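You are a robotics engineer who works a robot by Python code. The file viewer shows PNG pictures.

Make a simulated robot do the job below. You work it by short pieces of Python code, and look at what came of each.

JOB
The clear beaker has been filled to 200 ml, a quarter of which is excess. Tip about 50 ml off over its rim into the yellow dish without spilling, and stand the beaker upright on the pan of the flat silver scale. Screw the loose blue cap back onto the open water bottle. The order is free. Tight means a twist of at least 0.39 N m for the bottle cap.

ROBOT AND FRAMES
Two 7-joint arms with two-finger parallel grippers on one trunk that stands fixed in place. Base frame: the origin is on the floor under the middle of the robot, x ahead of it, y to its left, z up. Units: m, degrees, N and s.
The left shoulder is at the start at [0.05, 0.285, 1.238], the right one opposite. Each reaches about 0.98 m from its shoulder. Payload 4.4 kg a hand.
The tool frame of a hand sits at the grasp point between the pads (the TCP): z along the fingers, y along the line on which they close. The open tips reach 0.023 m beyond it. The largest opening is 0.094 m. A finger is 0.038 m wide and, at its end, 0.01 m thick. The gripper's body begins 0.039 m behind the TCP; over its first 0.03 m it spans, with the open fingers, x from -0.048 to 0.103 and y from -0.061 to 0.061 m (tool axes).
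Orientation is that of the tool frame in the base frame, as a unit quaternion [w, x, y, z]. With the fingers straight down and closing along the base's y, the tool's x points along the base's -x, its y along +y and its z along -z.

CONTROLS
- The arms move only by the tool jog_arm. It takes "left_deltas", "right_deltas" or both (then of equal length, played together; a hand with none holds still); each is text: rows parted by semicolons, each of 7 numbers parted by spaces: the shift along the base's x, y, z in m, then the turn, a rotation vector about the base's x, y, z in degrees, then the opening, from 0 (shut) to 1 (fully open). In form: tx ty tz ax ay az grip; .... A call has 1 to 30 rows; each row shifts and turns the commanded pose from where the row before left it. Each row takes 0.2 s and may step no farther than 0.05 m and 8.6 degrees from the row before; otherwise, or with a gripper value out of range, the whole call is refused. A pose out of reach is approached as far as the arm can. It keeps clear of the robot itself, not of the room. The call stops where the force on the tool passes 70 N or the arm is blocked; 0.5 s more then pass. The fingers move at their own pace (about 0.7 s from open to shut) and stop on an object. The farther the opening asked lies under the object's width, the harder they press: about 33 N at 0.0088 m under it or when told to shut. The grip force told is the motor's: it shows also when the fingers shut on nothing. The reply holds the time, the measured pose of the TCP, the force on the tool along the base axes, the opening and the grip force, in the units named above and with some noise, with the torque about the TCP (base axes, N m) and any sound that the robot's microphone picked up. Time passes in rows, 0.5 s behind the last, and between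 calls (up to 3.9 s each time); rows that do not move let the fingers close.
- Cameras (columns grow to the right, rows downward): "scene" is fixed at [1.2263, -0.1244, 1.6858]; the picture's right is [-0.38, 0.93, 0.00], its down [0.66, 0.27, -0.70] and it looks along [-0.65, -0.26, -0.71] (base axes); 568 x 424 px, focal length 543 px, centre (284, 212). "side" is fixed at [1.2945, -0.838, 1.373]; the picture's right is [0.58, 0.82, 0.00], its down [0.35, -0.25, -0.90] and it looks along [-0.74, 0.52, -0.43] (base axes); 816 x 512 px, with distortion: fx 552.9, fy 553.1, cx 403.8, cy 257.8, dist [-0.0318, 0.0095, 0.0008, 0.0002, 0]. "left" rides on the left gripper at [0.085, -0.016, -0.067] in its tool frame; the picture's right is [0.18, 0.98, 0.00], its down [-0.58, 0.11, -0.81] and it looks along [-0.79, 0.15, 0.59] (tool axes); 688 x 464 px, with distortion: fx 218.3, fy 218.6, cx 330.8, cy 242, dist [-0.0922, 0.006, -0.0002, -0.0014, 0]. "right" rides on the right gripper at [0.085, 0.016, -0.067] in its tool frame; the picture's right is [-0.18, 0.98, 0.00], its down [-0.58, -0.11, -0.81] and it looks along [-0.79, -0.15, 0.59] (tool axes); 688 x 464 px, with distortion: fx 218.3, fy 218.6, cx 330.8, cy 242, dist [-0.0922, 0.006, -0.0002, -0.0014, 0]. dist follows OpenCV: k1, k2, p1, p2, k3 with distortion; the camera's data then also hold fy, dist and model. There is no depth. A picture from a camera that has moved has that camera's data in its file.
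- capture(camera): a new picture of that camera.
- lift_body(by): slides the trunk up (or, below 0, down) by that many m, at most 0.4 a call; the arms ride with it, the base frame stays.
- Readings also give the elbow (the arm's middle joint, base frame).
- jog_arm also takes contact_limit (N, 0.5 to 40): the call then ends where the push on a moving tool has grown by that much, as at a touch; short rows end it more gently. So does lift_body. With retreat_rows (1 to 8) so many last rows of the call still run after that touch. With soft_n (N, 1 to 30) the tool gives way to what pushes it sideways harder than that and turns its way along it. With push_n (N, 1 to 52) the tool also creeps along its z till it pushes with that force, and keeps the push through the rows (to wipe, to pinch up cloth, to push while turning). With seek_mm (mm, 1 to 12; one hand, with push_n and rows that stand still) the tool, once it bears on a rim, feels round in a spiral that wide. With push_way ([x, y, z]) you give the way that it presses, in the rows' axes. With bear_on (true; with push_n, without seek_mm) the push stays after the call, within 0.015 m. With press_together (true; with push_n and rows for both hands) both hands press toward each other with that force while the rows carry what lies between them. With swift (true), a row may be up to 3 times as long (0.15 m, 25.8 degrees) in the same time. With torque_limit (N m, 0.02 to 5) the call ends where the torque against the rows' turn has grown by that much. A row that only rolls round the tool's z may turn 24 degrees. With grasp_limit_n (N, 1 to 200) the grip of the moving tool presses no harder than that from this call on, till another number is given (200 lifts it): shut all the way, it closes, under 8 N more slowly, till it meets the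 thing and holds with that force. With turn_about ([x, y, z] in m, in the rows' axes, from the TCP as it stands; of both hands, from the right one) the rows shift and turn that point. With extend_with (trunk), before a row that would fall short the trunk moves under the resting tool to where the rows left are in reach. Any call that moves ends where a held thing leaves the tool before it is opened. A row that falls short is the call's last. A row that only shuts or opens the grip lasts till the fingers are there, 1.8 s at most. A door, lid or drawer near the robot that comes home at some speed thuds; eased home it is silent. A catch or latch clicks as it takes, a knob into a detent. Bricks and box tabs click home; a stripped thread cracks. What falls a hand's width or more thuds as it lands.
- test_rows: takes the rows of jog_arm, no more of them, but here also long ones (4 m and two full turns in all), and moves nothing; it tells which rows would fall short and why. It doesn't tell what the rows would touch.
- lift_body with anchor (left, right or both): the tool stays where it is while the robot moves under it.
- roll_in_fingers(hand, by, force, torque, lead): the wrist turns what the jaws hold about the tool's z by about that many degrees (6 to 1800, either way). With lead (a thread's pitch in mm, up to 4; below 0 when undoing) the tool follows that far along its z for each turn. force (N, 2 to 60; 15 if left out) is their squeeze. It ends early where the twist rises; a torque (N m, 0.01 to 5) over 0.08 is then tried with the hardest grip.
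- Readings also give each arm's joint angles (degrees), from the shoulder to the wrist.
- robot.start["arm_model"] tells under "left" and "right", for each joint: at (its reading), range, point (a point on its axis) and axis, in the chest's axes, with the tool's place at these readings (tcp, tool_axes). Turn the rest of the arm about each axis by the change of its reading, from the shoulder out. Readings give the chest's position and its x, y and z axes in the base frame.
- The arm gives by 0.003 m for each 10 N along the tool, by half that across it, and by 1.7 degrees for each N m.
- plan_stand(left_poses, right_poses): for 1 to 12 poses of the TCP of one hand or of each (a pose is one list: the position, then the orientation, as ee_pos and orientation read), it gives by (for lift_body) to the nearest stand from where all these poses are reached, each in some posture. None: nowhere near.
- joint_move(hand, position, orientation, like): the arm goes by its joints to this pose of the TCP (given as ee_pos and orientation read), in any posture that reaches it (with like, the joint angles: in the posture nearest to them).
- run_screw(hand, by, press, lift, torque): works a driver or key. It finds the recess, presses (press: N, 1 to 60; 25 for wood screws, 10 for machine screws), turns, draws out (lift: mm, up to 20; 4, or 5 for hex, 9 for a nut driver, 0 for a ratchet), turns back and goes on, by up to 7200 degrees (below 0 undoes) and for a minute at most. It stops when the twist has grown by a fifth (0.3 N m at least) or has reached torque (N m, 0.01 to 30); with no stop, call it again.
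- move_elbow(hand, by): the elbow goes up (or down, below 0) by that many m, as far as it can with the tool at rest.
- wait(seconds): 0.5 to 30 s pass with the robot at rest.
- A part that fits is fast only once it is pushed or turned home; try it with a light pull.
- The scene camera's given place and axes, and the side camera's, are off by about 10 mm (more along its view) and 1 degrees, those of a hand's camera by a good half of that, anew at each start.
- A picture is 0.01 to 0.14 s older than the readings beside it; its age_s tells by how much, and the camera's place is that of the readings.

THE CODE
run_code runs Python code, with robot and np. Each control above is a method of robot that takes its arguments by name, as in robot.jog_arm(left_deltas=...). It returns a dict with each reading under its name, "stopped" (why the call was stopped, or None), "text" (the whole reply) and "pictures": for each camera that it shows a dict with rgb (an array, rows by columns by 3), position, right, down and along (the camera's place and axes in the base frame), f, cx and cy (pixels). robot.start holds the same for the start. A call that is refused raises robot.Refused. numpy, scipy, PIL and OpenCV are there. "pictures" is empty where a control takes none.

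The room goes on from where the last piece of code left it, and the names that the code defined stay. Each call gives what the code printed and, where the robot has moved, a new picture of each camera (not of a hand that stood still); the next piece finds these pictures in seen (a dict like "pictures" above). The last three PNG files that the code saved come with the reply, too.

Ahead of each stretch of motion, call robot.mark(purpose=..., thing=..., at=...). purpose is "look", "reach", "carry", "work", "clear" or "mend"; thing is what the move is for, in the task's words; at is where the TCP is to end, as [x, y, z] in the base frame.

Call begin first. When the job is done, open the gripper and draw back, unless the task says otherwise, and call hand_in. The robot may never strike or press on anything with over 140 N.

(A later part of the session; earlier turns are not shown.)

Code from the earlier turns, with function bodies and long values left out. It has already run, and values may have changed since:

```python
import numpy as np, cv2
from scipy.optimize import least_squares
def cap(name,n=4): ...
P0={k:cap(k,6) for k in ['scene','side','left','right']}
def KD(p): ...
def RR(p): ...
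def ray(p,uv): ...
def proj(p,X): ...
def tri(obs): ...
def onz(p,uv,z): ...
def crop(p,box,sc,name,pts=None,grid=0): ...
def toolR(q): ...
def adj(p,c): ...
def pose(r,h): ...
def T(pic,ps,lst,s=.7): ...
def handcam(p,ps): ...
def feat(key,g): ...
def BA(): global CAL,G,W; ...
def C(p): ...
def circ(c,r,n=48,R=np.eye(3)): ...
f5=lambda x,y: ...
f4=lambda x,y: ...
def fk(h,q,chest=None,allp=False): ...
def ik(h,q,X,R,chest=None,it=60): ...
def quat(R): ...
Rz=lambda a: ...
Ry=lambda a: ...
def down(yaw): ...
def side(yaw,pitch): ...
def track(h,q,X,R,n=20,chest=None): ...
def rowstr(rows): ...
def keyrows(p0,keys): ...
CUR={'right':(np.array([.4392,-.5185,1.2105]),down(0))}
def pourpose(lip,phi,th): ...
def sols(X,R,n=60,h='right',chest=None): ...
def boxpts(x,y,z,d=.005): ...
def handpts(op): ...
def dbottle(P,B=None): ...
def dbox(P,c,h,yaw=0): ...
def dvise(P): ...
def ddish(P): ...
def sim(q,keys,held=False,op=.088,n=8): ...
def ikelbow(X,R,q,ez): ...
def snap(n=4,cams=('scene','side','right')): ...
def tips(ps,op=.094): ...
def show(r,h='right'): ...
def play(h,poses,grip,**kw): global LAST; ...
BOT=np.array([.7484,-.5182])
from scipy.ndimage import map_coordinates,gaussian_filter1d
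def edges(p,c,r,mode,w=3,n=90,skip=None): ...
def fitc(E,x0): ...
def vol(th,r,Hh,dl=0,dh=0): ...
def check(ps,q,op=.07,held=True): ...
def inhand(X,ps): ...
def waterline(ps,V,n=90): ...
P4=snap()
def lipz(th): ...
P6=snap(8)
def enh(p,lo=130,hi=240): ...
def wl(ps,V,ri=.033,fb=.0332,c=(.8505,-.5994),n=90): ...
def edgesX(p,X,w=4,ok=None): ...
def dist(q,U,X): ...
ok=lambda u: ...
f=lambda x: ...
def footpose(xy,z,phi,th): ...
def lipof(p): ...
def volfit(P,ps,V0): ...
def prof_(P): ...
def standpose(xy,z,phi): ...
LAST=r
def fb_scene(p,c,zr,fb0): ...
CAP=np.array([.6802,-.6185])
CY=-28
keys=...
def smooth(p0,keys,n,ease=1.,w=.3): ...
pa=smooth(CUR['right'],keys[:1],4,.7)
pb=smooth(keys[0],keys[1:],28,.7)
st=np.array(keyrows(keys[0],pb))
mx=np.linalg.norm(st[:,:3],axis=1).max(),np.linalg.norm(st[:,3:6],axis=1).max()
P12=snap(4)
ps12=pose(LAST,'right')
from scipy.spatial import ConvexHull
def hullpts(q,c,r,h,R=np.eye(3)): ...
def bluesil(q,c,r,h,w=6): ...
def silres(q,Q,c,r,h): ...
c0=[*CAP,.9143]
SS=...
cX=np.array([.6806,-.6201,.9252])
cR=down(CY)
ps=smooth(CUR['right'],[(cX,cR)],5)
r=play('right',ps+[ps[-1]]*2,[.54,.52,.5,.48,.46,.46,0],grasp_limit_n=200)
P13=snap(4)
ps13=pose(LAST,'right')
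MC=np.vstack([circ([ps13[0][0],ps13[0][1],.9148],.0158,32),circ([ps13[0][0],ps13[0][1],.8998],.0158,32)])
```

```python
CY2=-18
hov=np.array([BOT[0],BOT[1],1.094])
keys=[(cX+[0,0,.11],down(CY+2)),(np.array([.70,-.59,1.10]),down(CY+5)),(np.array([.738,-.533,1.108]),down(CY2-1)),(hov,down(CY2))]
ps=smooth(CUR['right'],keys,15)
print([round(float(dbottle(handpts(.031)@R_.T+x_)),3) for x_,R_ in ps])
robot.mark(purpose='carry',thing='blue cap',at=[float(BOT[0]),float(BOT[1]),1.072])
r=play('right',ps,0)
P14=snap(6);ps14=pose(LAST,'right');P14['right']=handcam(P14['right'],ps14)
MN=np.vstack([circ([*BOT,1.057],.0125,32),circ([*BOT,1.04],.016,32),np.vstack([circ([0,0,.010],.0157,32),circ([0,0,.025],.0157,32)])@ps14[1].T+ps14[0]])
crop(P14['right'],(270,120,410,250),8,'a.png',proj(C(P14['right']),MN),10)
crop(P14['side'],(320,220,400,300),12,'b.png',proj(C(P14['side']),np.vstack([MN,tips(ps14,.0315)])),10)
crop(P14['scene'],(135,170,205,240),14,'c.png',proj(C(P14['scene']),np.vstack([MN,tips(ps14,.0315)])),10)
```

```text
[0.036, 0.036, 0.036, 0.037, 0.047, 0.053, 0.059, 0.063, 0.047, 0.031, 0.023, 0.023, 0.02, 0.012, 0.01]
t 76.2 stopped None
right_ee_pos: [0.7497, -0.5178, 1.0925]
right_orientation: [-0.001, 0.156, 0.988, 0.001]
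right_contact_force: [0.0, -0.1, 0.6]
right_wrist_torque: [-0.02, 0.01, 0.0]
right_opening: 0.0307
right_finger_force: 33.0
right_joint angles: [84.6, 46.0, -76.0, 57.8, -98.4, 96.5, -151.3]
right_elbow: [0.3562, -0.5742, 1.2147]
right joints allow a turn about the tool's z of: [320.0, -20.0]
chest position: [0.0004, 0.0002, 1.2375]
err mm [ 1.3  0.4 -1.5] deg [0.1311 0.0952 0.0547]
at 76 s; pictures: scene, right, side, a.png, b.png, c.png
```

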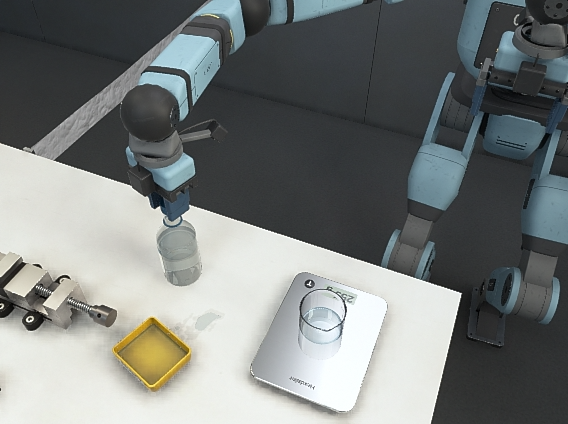

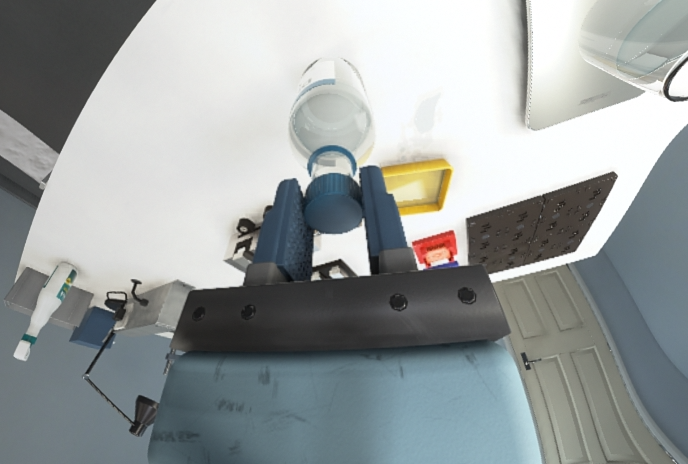

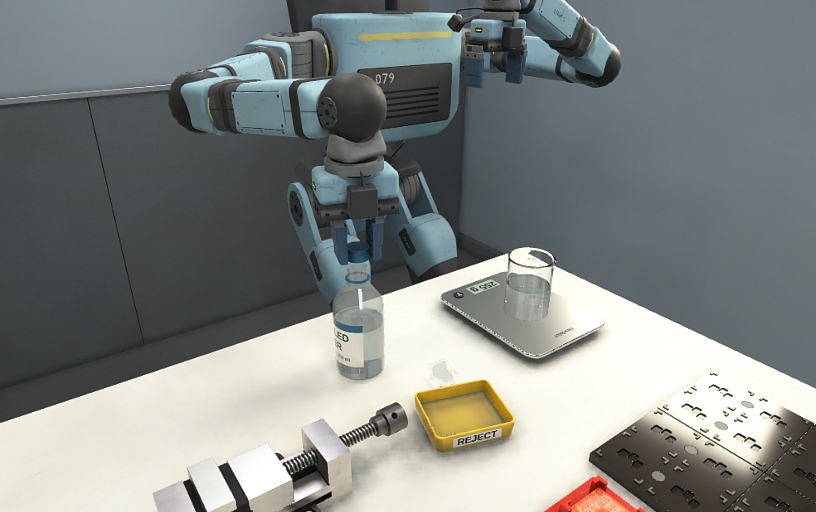

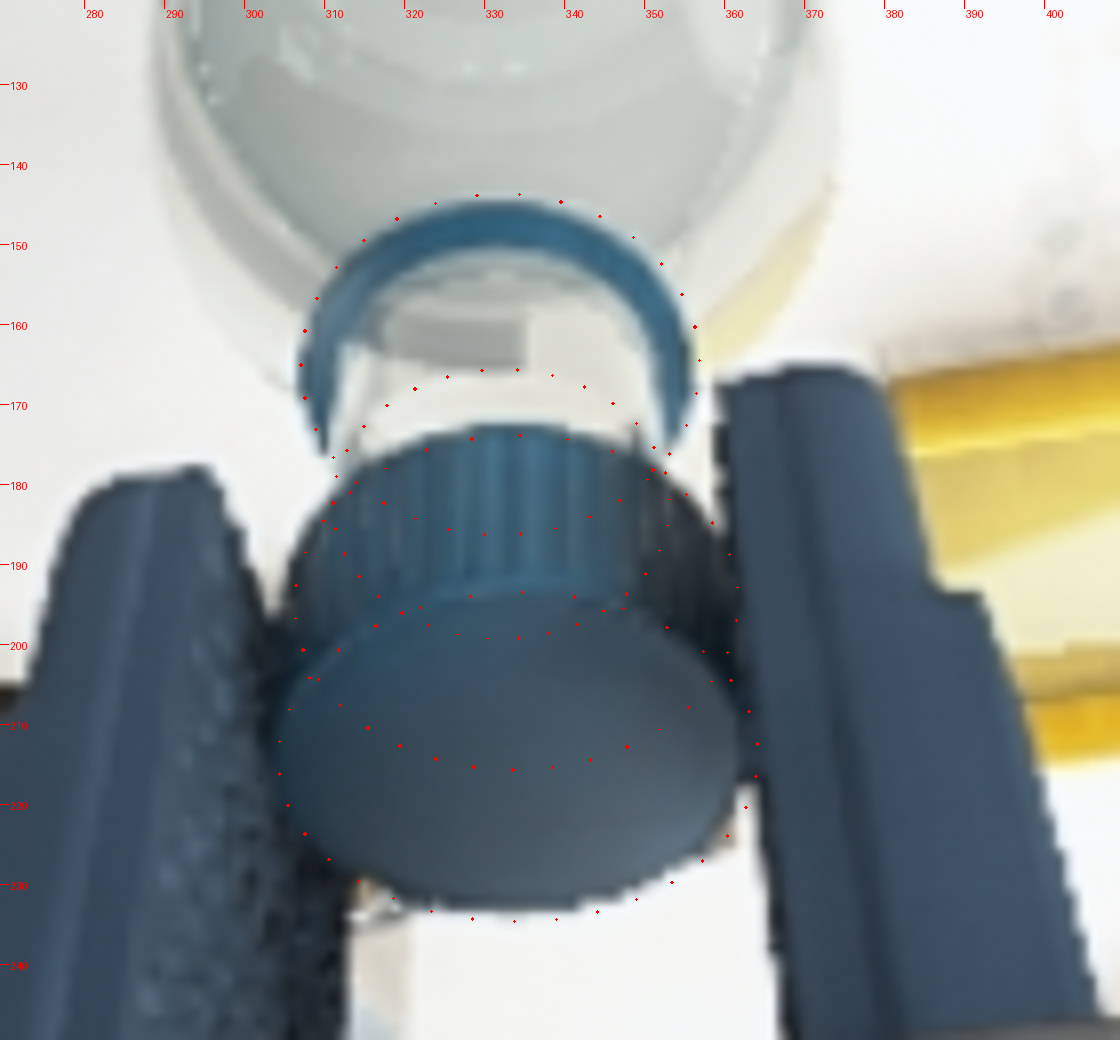

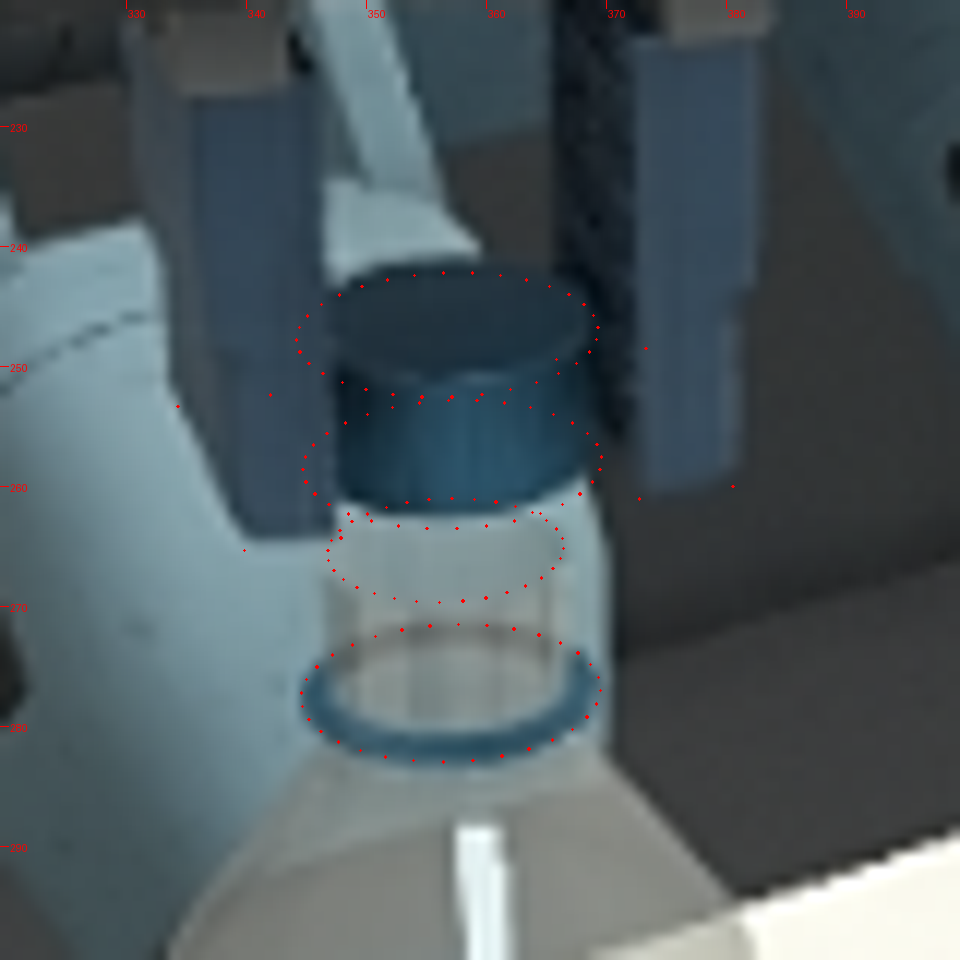

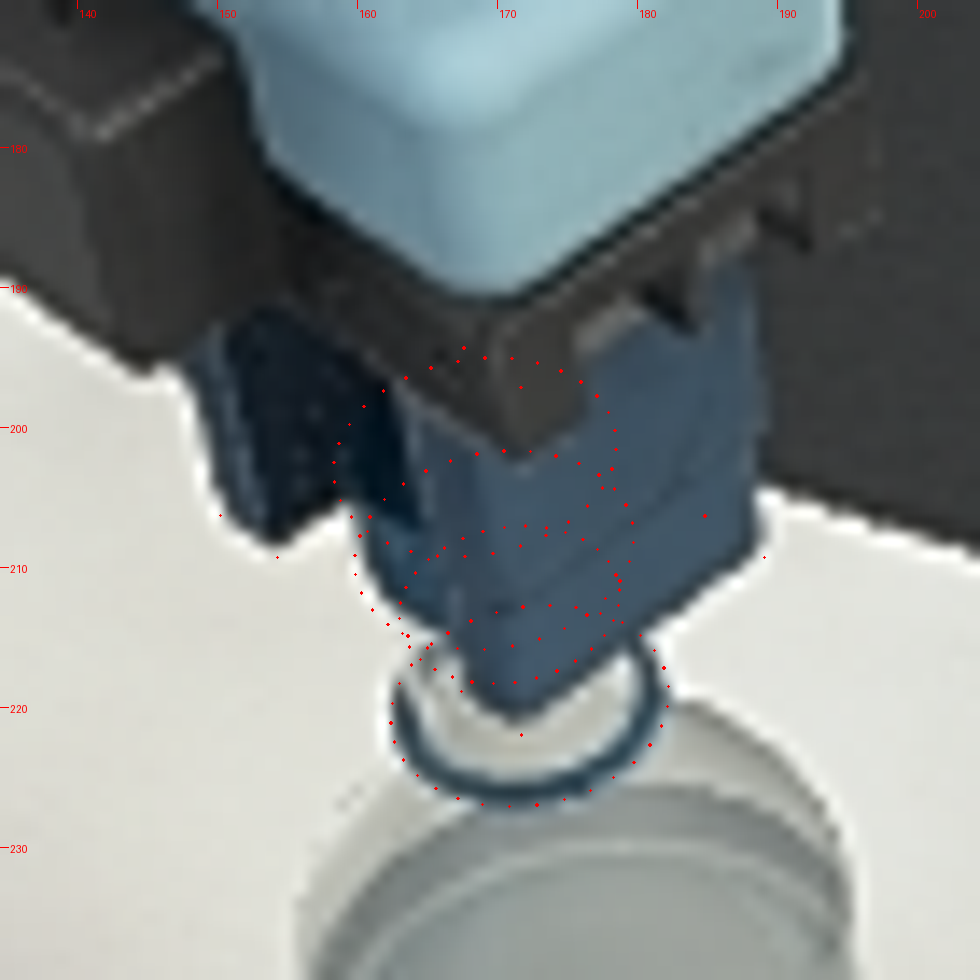

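```python
x,R=CUR['right'];x=x+[.0004,-.0005,0]
ps=[(x-[0,0,d],R) for d in(.003,.007,.010,.012,.014,.016,.018,.020,.022,.024,.026,.028)]
r=play('right',ps,0,contact_limit=4)
def look(tag=None):
    P=snap(4);p=pose(LAST,'right');P['right']=handcam(P['right'],p)
    crop(P['right'],(260,50,420,250),5,'a.png',None,10)
    crop(P['side'],(310,220,410,390),7,'b.png',None,10)
    crop(P['scene'],(130,170,220,295),8,'c.png',None,10)
    return P
P15=look()
```

```text
t 78.9 stopped stopped in row 11 (right hand): the force on the tool changed by as much as was asked; the commanded pose now lies on the row's line, as far along as the tool got
right_ee_pos: [0.7486, -0.518, 1.0731]
right_orientation: [-0.001, 0.156, 0.988, 0.001]
right_contact_force: [0.0, -0.7, 1.6]
right_wrist_torque: [-0.03, -0.01, 0.0]
right_opening: 0.0307
right_finger_force: 32.7
right_joint angles: [83.0, 46.1, -76.2, 57.9, -98.6, 94.8, -151.2]
right_elbow: [0.3504, -0.572, 1.2069]
right joints allow a turn about the tool's z of: [320.0, -20.0]
chest position: [0.0001, 0.0003, 1.2375]
stopped in row 11 (right hand): the force on the tool changed by as much as was asked; the commanded pose now lies on the row's line, as far along as the tool got
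err mm [-0.2  0.7  7.1] deg [0.1311 0.0952 0.0547]
at 79 s; pictures: scene, right, side, a.png, b.png, c.png
```

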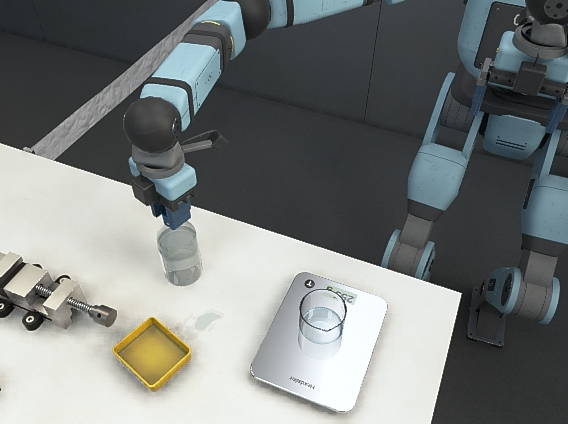

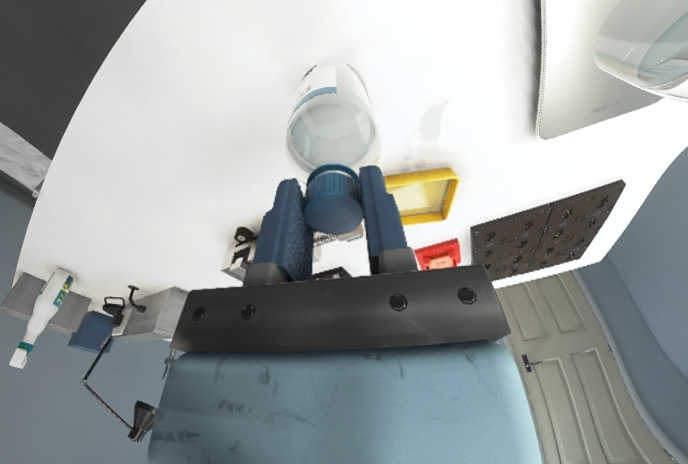

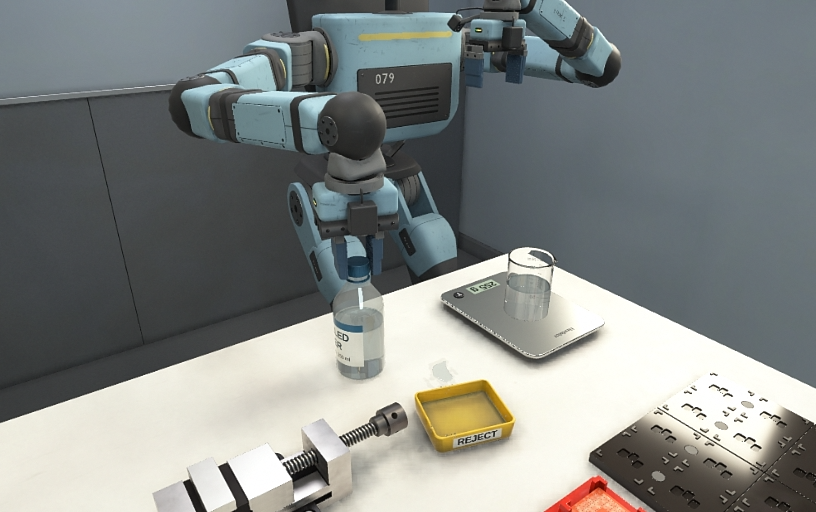

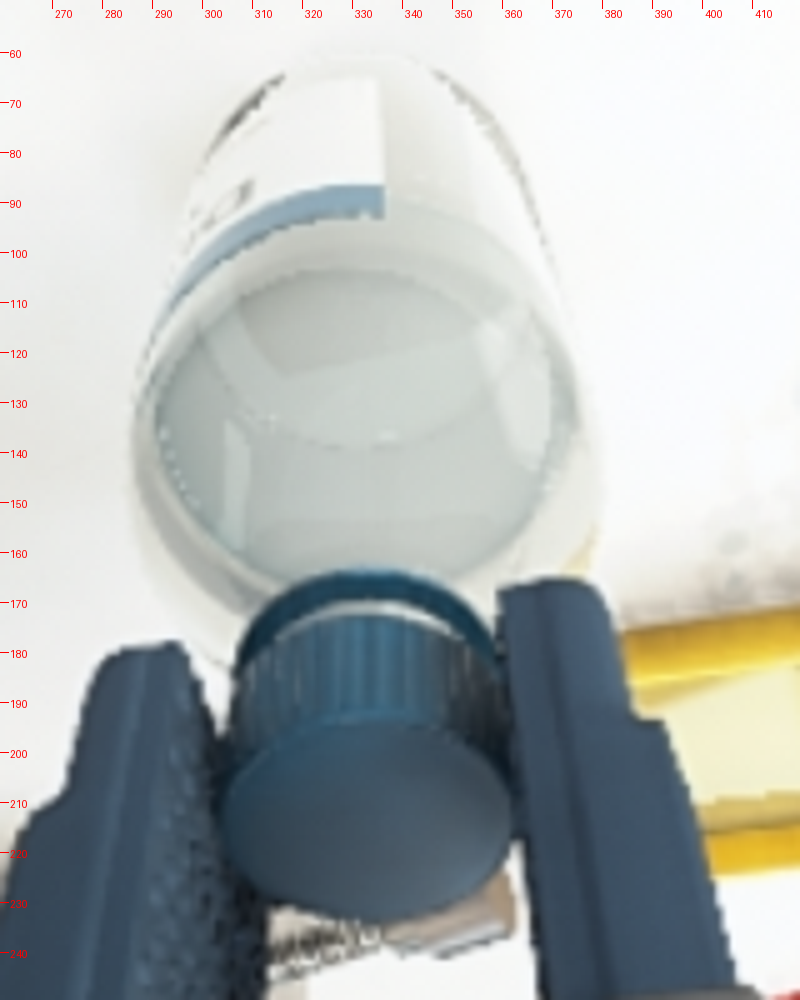

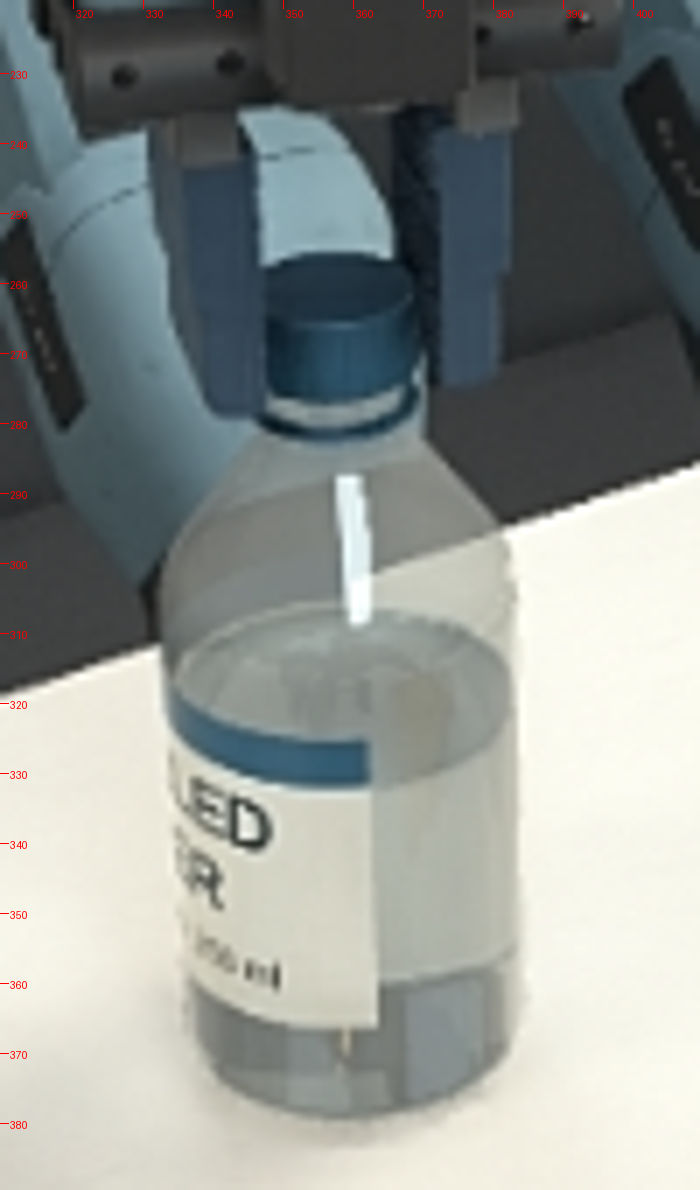

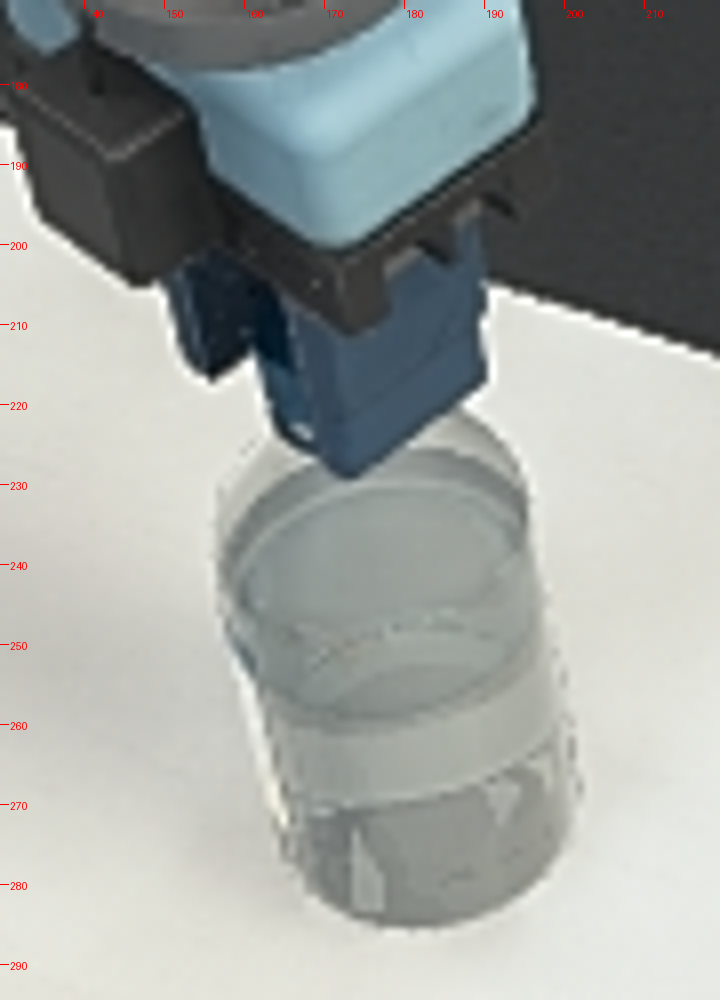

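```python
robot.mark(purpose='work',thing='blue cap',at=[.7486,-.518,1.069])
def turn(degs,grip=0,**kw):
    global LAST
    r=robot.jog_arm(right_deltas=rowstr([[0,0,0,0,0,d,grip] for d in degs]),**kw);LAST=r;show(r)
    R=pose(r,'right')[1];print('tool x azimuth',np.degrees(np.arctan2(R[1,0],R[0,0])),'z',R[:,2]);return r
r=turn([0,-6,-12]+[-16]*8+[-10],push_n=12,torque_limit=.16)
P16=look()
```

```text
t 81.7 stopped None
right_ee_pos: [0.7465, -0.5183, 1.0703]
right_orientation: [0.0, 0.999, 0.052, 0.001]
right_contact_force: [-2.2, 0.5, 12.4]
right_wrist_torque: [0.01, 0.12, 0.05]
right_opening: 0.0307
right_finger_force: 32.5
right_joint angles: [79.7, 45.6, -70.1, 58.1, -102.8, 96.7, 4.5]
right_elbow: [0.3534, -0.5729, 1.188]
right joints allow a turn about the tool's z of: [170.0, -170.0]
chest position: [-0.0013, 0.0011, 1.2372]
tool x azimuth 5.9593535052547955 z [ 0.002   0.0001 -1.    ]
at 82 s; pictures: scene, right, side, a.png, b.png, c.png
```

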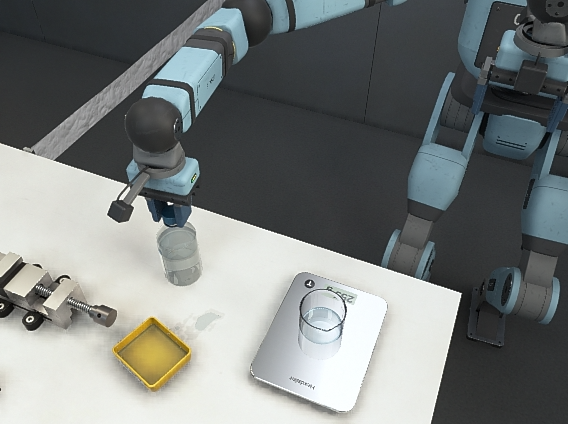

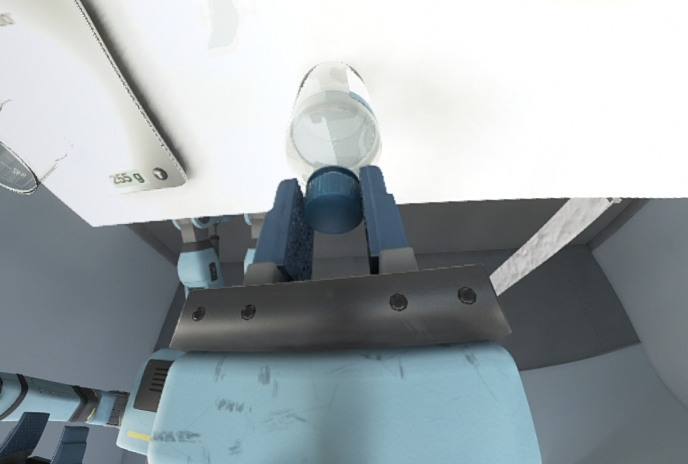

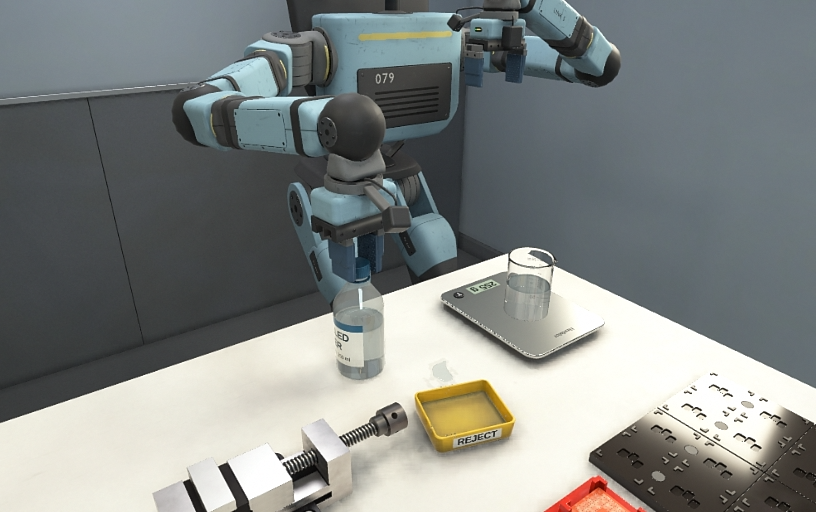

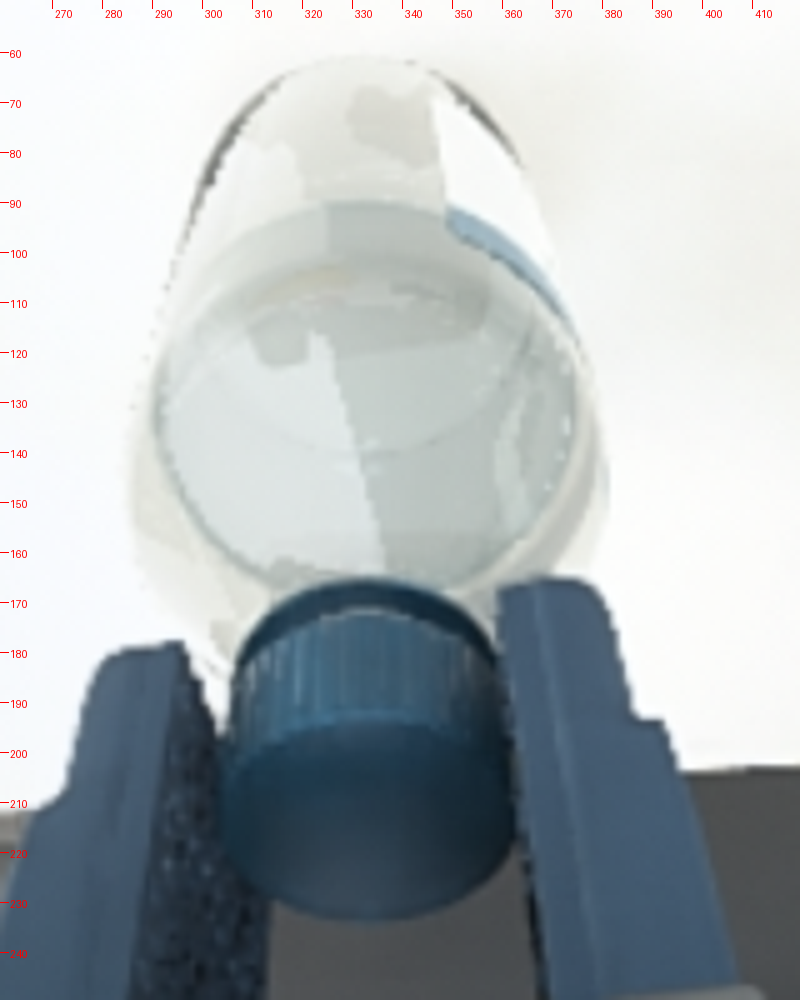

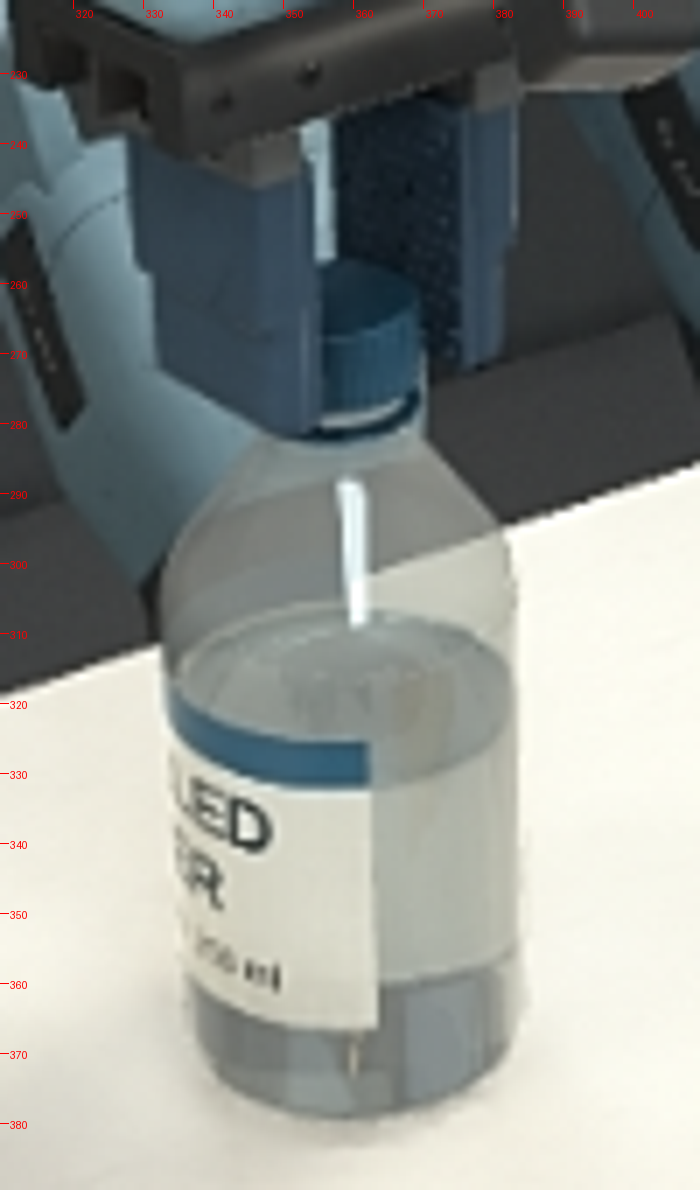

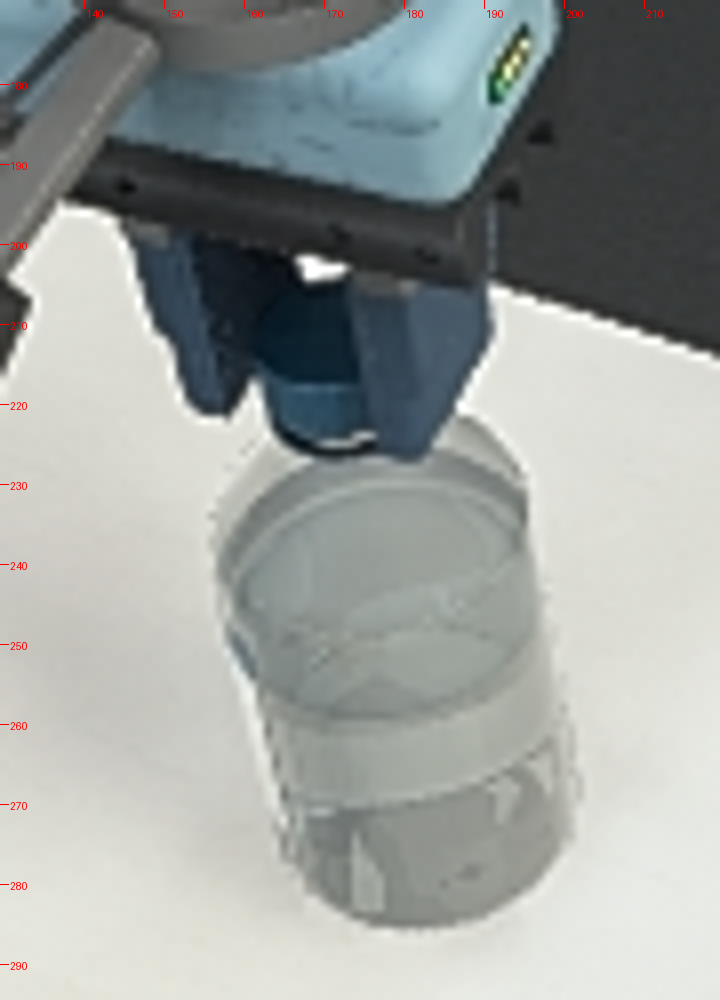

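```python
r=turn([-8,-14]+[-16]*8+[-10],push_n=12,torque_limit=.16)
P17=look()
```

```text
t 85.2 stopped None
right_ee_pos: [0.7465, -0.518, 1.0697]
right_orientation: [-0.001, -0.226, 0.974, -0.001]
right_contact_force: [-1.3, -0.2, 12.6]
right_wrist_torque: [-0.05, 0.16, 0.1]
right_opening: 0.0307
right_finger_force: 33.2
right_joint angles: [75.5, 44.1, -61.1, 57.9, -108.9, 100.0, 163.3]
right_elbow: [0.3568, -0.5666, 1.1675]
right joints allow a turn about the tool's z of: [10.0, -330.0]
chest position: [-0.0012, 0.0011, 1.2372]
tool x azimuth -153.87342824032677 z [-0.0015 -0.0024 -1.    ]
at 85 s; pictures: scene, right, side, a.png, b.png, c.png
```

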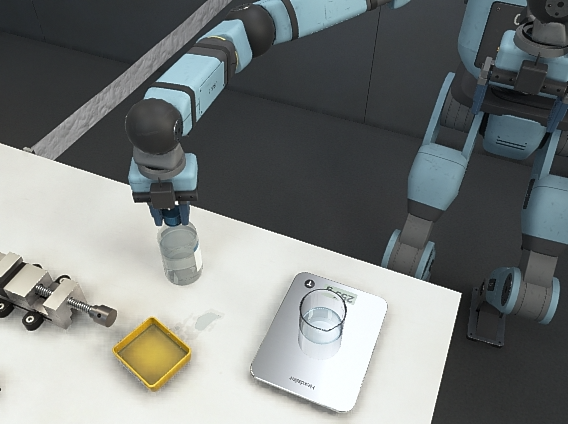

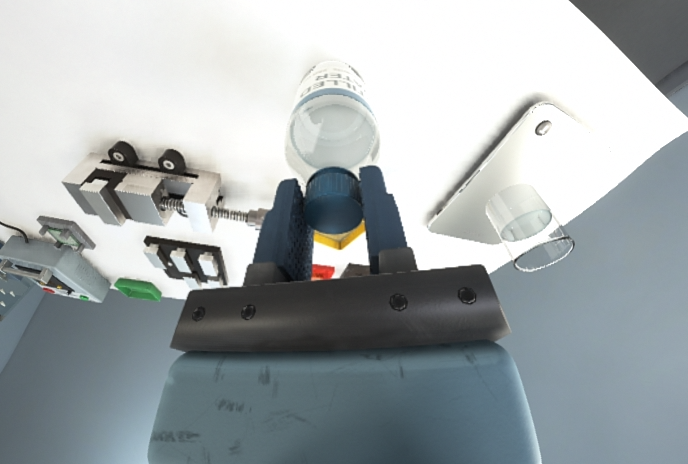

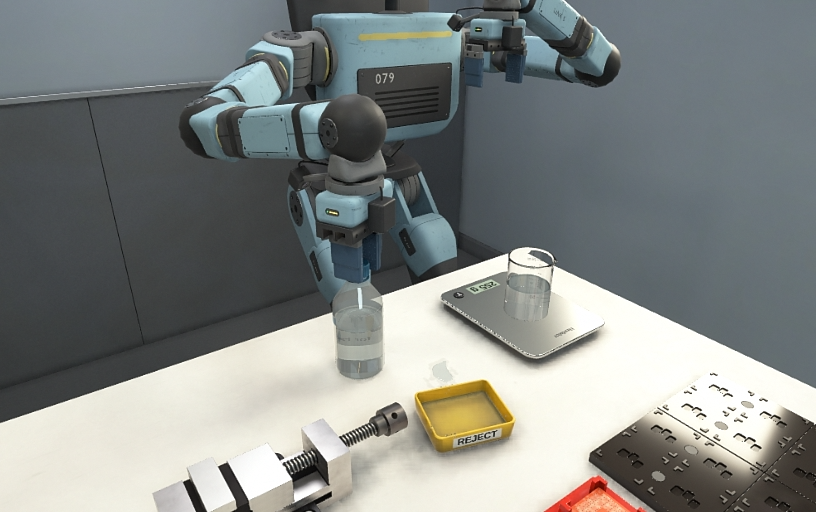

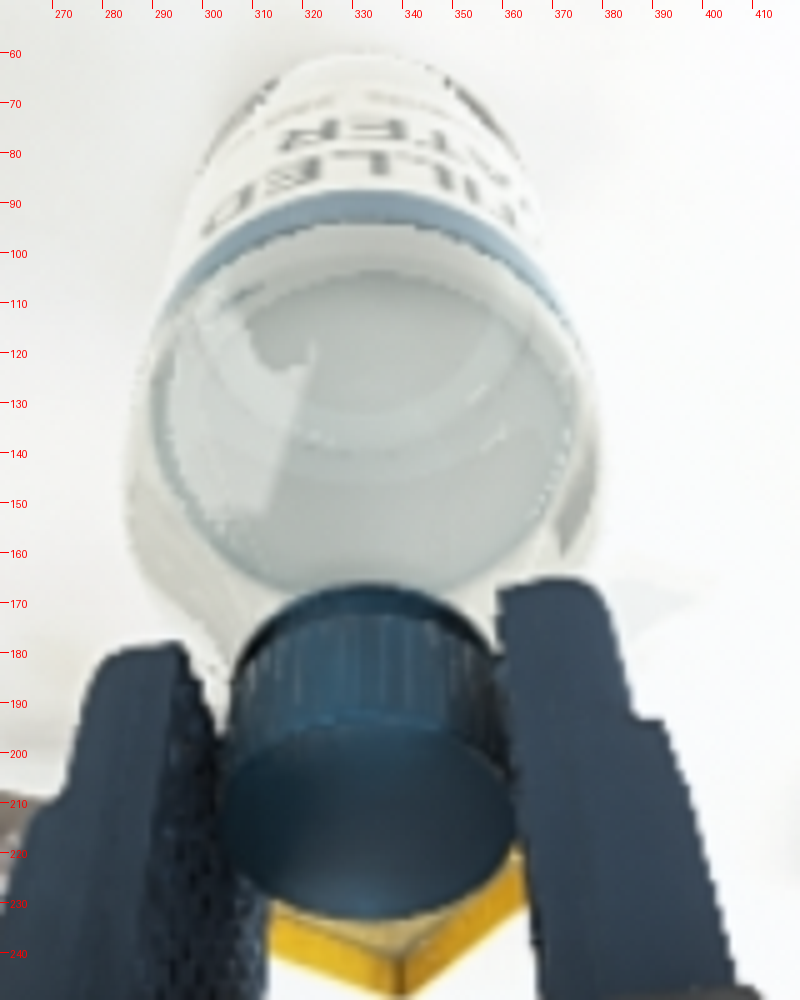

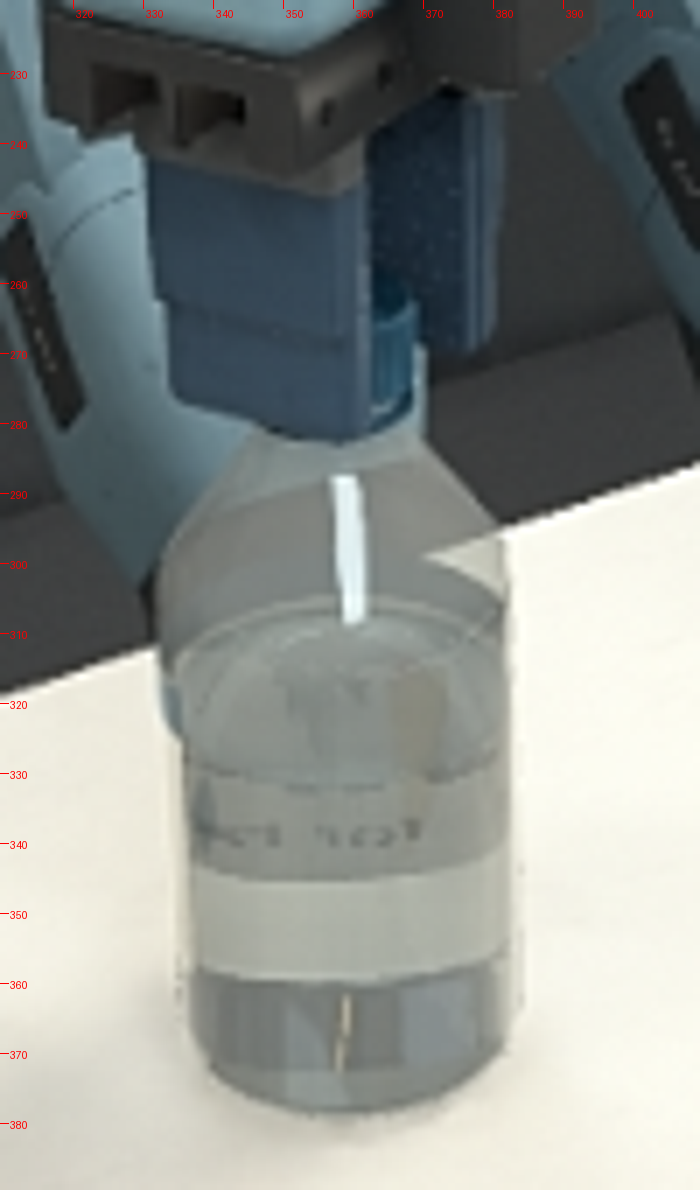

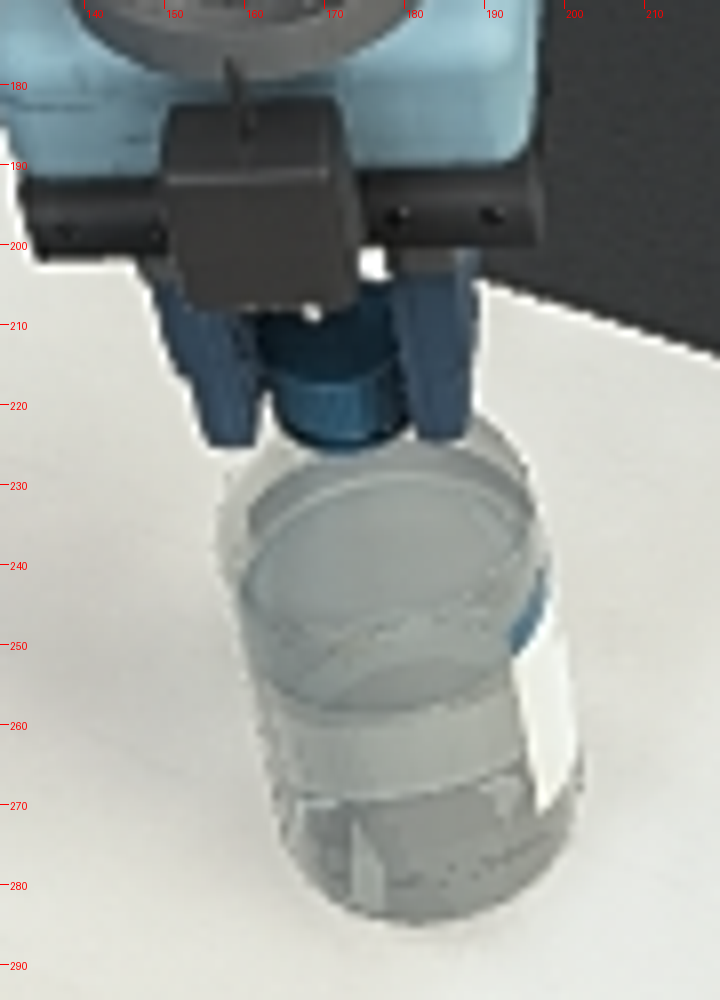

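```python
def label_az(p,uv,B,r=.0335):
    o,d=ray(C(p),uv);a=d[:2]@d[:2];b=2*d[:2]@(o[:2]-B);c=((o[:2]-B)**2).sum()-r*r;t=(-b-np.sqrt(b*b-4*a*c))/2/a;X=o+t*d;return np.degrees(np.arctan2(X[1]-B[1],X[0]-B[0])),X[2]
print('start edges',label_az(P0['side'],(362,329),BOT),label_az(P15['right'],(336.3,90),BOT),'now',label_az(P17['scene'],(193.3,249.5),BOT))
CUR['right']=(np.array([.7475,-.518,1.067]),down(26.1))
CUR['left']=(np.array([.5071,-.0642,1.2409]),down(.1))
def simL(ps,q):
    for x,r in ps:
        q,e=track('left',q,x,r,3);print(x.round(3),q.round(0),round(e,4),fk('left',q,None,True)[2][3].round(2))
    return q
for HP,LY in(([.655,-.345],-62),([.665,-.34],-45)):
    HP=np.array(HP);lR=side(LY,10)@Rz(180);lX=np.array([*HP,1.028])-lR[:,2]*.007
    lpre=lX-lR[:,2]*.075
    pl_=smooth(CUR['left'],[(lpre,lR)],18,.7)+smooth((lpre,lR),[(lX,lR)],5)
    print(HP,LY);simL(pl_[1::2]+pl_[-1:],LAST['left_joint angles'])
    print(robot.test_rows(left_deltas=rowstr(keyrows(CUR['left'],pl_)))['text'])
```

```text
start edges (np.float64(-23.31907112320595), np.float64(0.9823928395236086)) (np.float64(147.3821586627003), np.float64(0.9815847119564817)) now (np.float64(85.2119622688365), np.float64(0.9835255132780173))
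[ 0.655 -0.345] -62
[ 0.513 -0.076  1.23 ] [  88.    4.  -66.   93.   84. -111.   84.] 0.0 [0.47 0.3  1.23]
[ 0.524 -0.097  1.21 ] [  86.    4.  -68.   94.   77. -104.   78.] 0.0 [0.47 0.29 1.22]
[ 0.538 -0.123  1.185] [ 84.   4. -71.  96.  68. -94.  72.] 0.0 [0.47 0.29 1.2 ]
[ 0.554 -0.153  1.156] [ 81.   4. -74.  96.  57. -82.  66.] 0.0 [0.47 0.29 1.18]
[ 0.57  -0.185  1.127] [ 78.   4. -77.  95.  46. -68.  61.] 0.0 [0.46 0.29 1.15]
[ 0.586 -0.215  1.098] [ 74.   3. -80.  92.  36. -53.  56.] 0.0 [0.45 0.29 1.12]
[ 0.6   -0.241  1.073] [ 70.   1. -81.  87.  27. -38.  53.] 0.0 [0.44 0.28 1.1 ]
[ 0.611 -0.262  1.054] [ 67.  -1. -82.  81.  19. -26.  50.] 0.0 [0.44 0.26 1.07]
[ 0.617 -0.274  1.042] [ 65.  -2. -81.  77.  15. -19.  49.] 0.0 [0.43 0.25 1.06]
[ 0.629 -0.297  1.038] [ 65.  -6. -82.  71.  16. -17.  48.] 0.0 [0.43 0.22 1.07]
[ 0.648 -0.332  1.031] [ 67. -12. -84.  60.  18. -12.  48.] 0.0 [0.43 0.18 1.08]
[ 0.652 -0.339  1.029] [ 67. -13. -84.  57.  18. -11.  48.] 0.0 [0.42 0.17 1.08]
every row is in reach
[ 0.665 -0.34 ] -45
[ 0.513 -0.077  1.23 ] [  88.    4.  -66.   93.   84. -112.   84.] 0.0 [0.47 0.29 1.23]
[ 0.523 -0.098  1.21 ] [  87.    3.  -69.   94.   77. -105.   80.] 0.0 [0.47 0.29 1.22]
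[ 0.535 -0.126  1.185] [ 86.   3. -72.  95.  67. -97.  76.] 0.0 [0.47 0.29 1.21]
[ 0.55  -0.157  1.156] [ 84.   2. -77.  96.  55. -86.  74.] 0.0 [0.47 0.28 1.2 ]
[ 0.565 -0.19   1.127] [ 81.   1. -82.  95.  42. -75.  72.] 0.0 [0.47 0.27 1.18]
[ 0.58  -0.221  1.098] [ 78.  -1. -86.  92.  28. -63.  73.] 0.0 [0.46 0.26 1.16]
[ 0.592 -0.249  1.073] [ 75.  -2. -89.  87.  14. -53.  75.] 0.0 [0.45 0.25 1.13]
[ 0.602 -0.27   1.054] [ 71.  -4. -90.  82.   1. -45.  78.] 0.0 [0.45 0.24 1.11]
[ 0.608 -0.283  1.042] [ 69.  -5. -89.  79.  -7. -40.  80.] 0.0 [0.44 0.23 1.09]
[ 0.626 -0.301  1.038] [ 69.  -9. -89.  72.  -8. -37.  81.] 0.0 [0.43 0.2  1.09]
[ 0.655 -0.33   1.031] [ 69. -14. -89.  61.  -8. -31.  81.] 0.0 [0.43 0.16 1.09]
[ 0.66  -0.335  1.029] [ 69. -15. -89.  59.  -8. -30.  82.] 0.0 [0.42 0.16 1.1 ]
every row is in reach
at 85 s; pictures: scene, side
```

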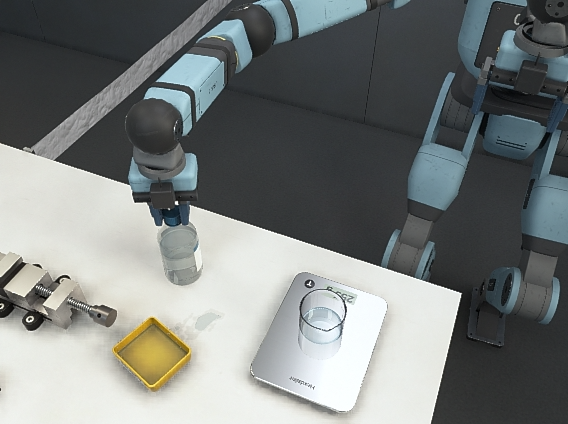

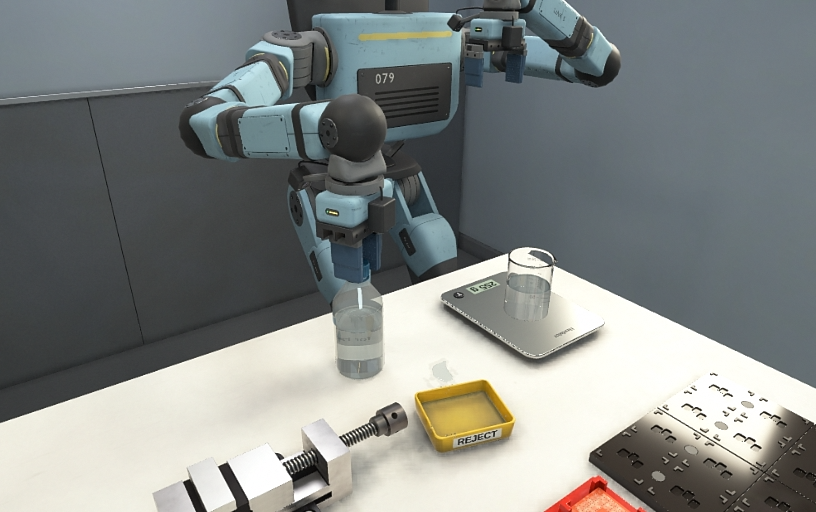

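```python
HP=np.array([.66,-.355])
robot.mark(purpose='carry',thing='water bottle',at=[.66,-.355,1.128])
r=robot.jog_arm(right_deltas=rowstr([[0,0,d,0,0,0,0] for d in(.002,.003,.003,.003,0,0)]));LAST=r;show(r)
CUR['right']=(pose(r,'right')[0],down(26.1))
P18=look()
rH=(np.array([*HP,1.128]),down(26.1+125))
pr_=smooth(CUR['right'],[(np.array([.722,-.475,1.108]),down(26.1+45)),rH],20,.7)
q=LAST['right_joint angles']
for x_,R_ in pr_[1::2]:
    q,e=track('right',q,x_,R_,4);print(x_.round(3),q.round(0),round(e,4))
LY=-54;lR=side(LY,10)@Rz(180);lX=np.array([*HP,1.026])-lR[:,2]*.007;lpre=lX-lR[:,2]*.075
pl_=smooth(CUR['left'],[(lpre,lR)],20,.7)
print(robot.test_rows(left_deltas=rowstr(keyrows(CUR['left'],pl_)),right_deltas=rowstr(keyrows(CUR['right'],[(a,b,0) for a,b in pr_])))['text'])
print(np.linalg.norm(np.array(keyrows(CUR['right'],pr_))[:,3:6],axis=1).max())
```

```text
t 86.5 stopped None
right_ee_pos: [0.7476, -0.517, 1.0728]
right_orientation: [-0.001, -0.225, 0.974, -0.001]
right_contact_force: [0.2, -0.6, -2.6]
right_mean force: [-0.25, 0.21, -2.93]
right_wrist_torque: [-0.02, 0.05, -0.02]
right_opening: 0.0307
right_finger_force: 33.2
right_joint angles: [75.8, 44.2, -61.1, 58.2, -108.9, 100.4, 163.6]
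right_elbow: [0.3555, -0.5663, 1.17]
right joints allow a turn about the tool's z of: [10.0, -330.0]
chest position: [0.0005, -0.0013, 1.237]
[ 0.744 -0.512  1.079] [  76.   45.  -61.   60. -108.  101.  158.] 0.0
[ 0.739 -0.503  1.089] [  77.   45.  -62.   62. -107.  102.  150.] 0.0
[ 0.731 -0.49   1.1  ] [  77.   46.  -62.   65. -106.  103.  138.] 0.0
[ 0.721 -0.473  1.109] [  78.   47.  -63.   69. -105.  104.  126.] 0.0
[ 0.71  -0.453  1.115] [  78.   47.  -63.   73. -103.  104.  113.] 0.0
[ 0.698 -0.43   1.12 ] [  78.   48.  -64.   77. -102.  105.  100.] 0.0
[ 0.686 -0.407  1.125] [  78.   48.  -64.   81. -101.  105.   89.] 0.0
[ 0.674 -0.384  1.127] [  78.   48.  -65.   84. -100.  105.   79.] 0.0
[ 0.665 -0.366  1.128] [ 78.  47. -65.  87. -99. 106.  72.] 0.0
[ 0.66  -0.355  1.128] [ 78.  47. -65.  88. -99. 106.  67.] 0.0
every row is in reach
8.419789825156895
at 87 s; pictures: scene, side, a.png, b.png, c.png
```

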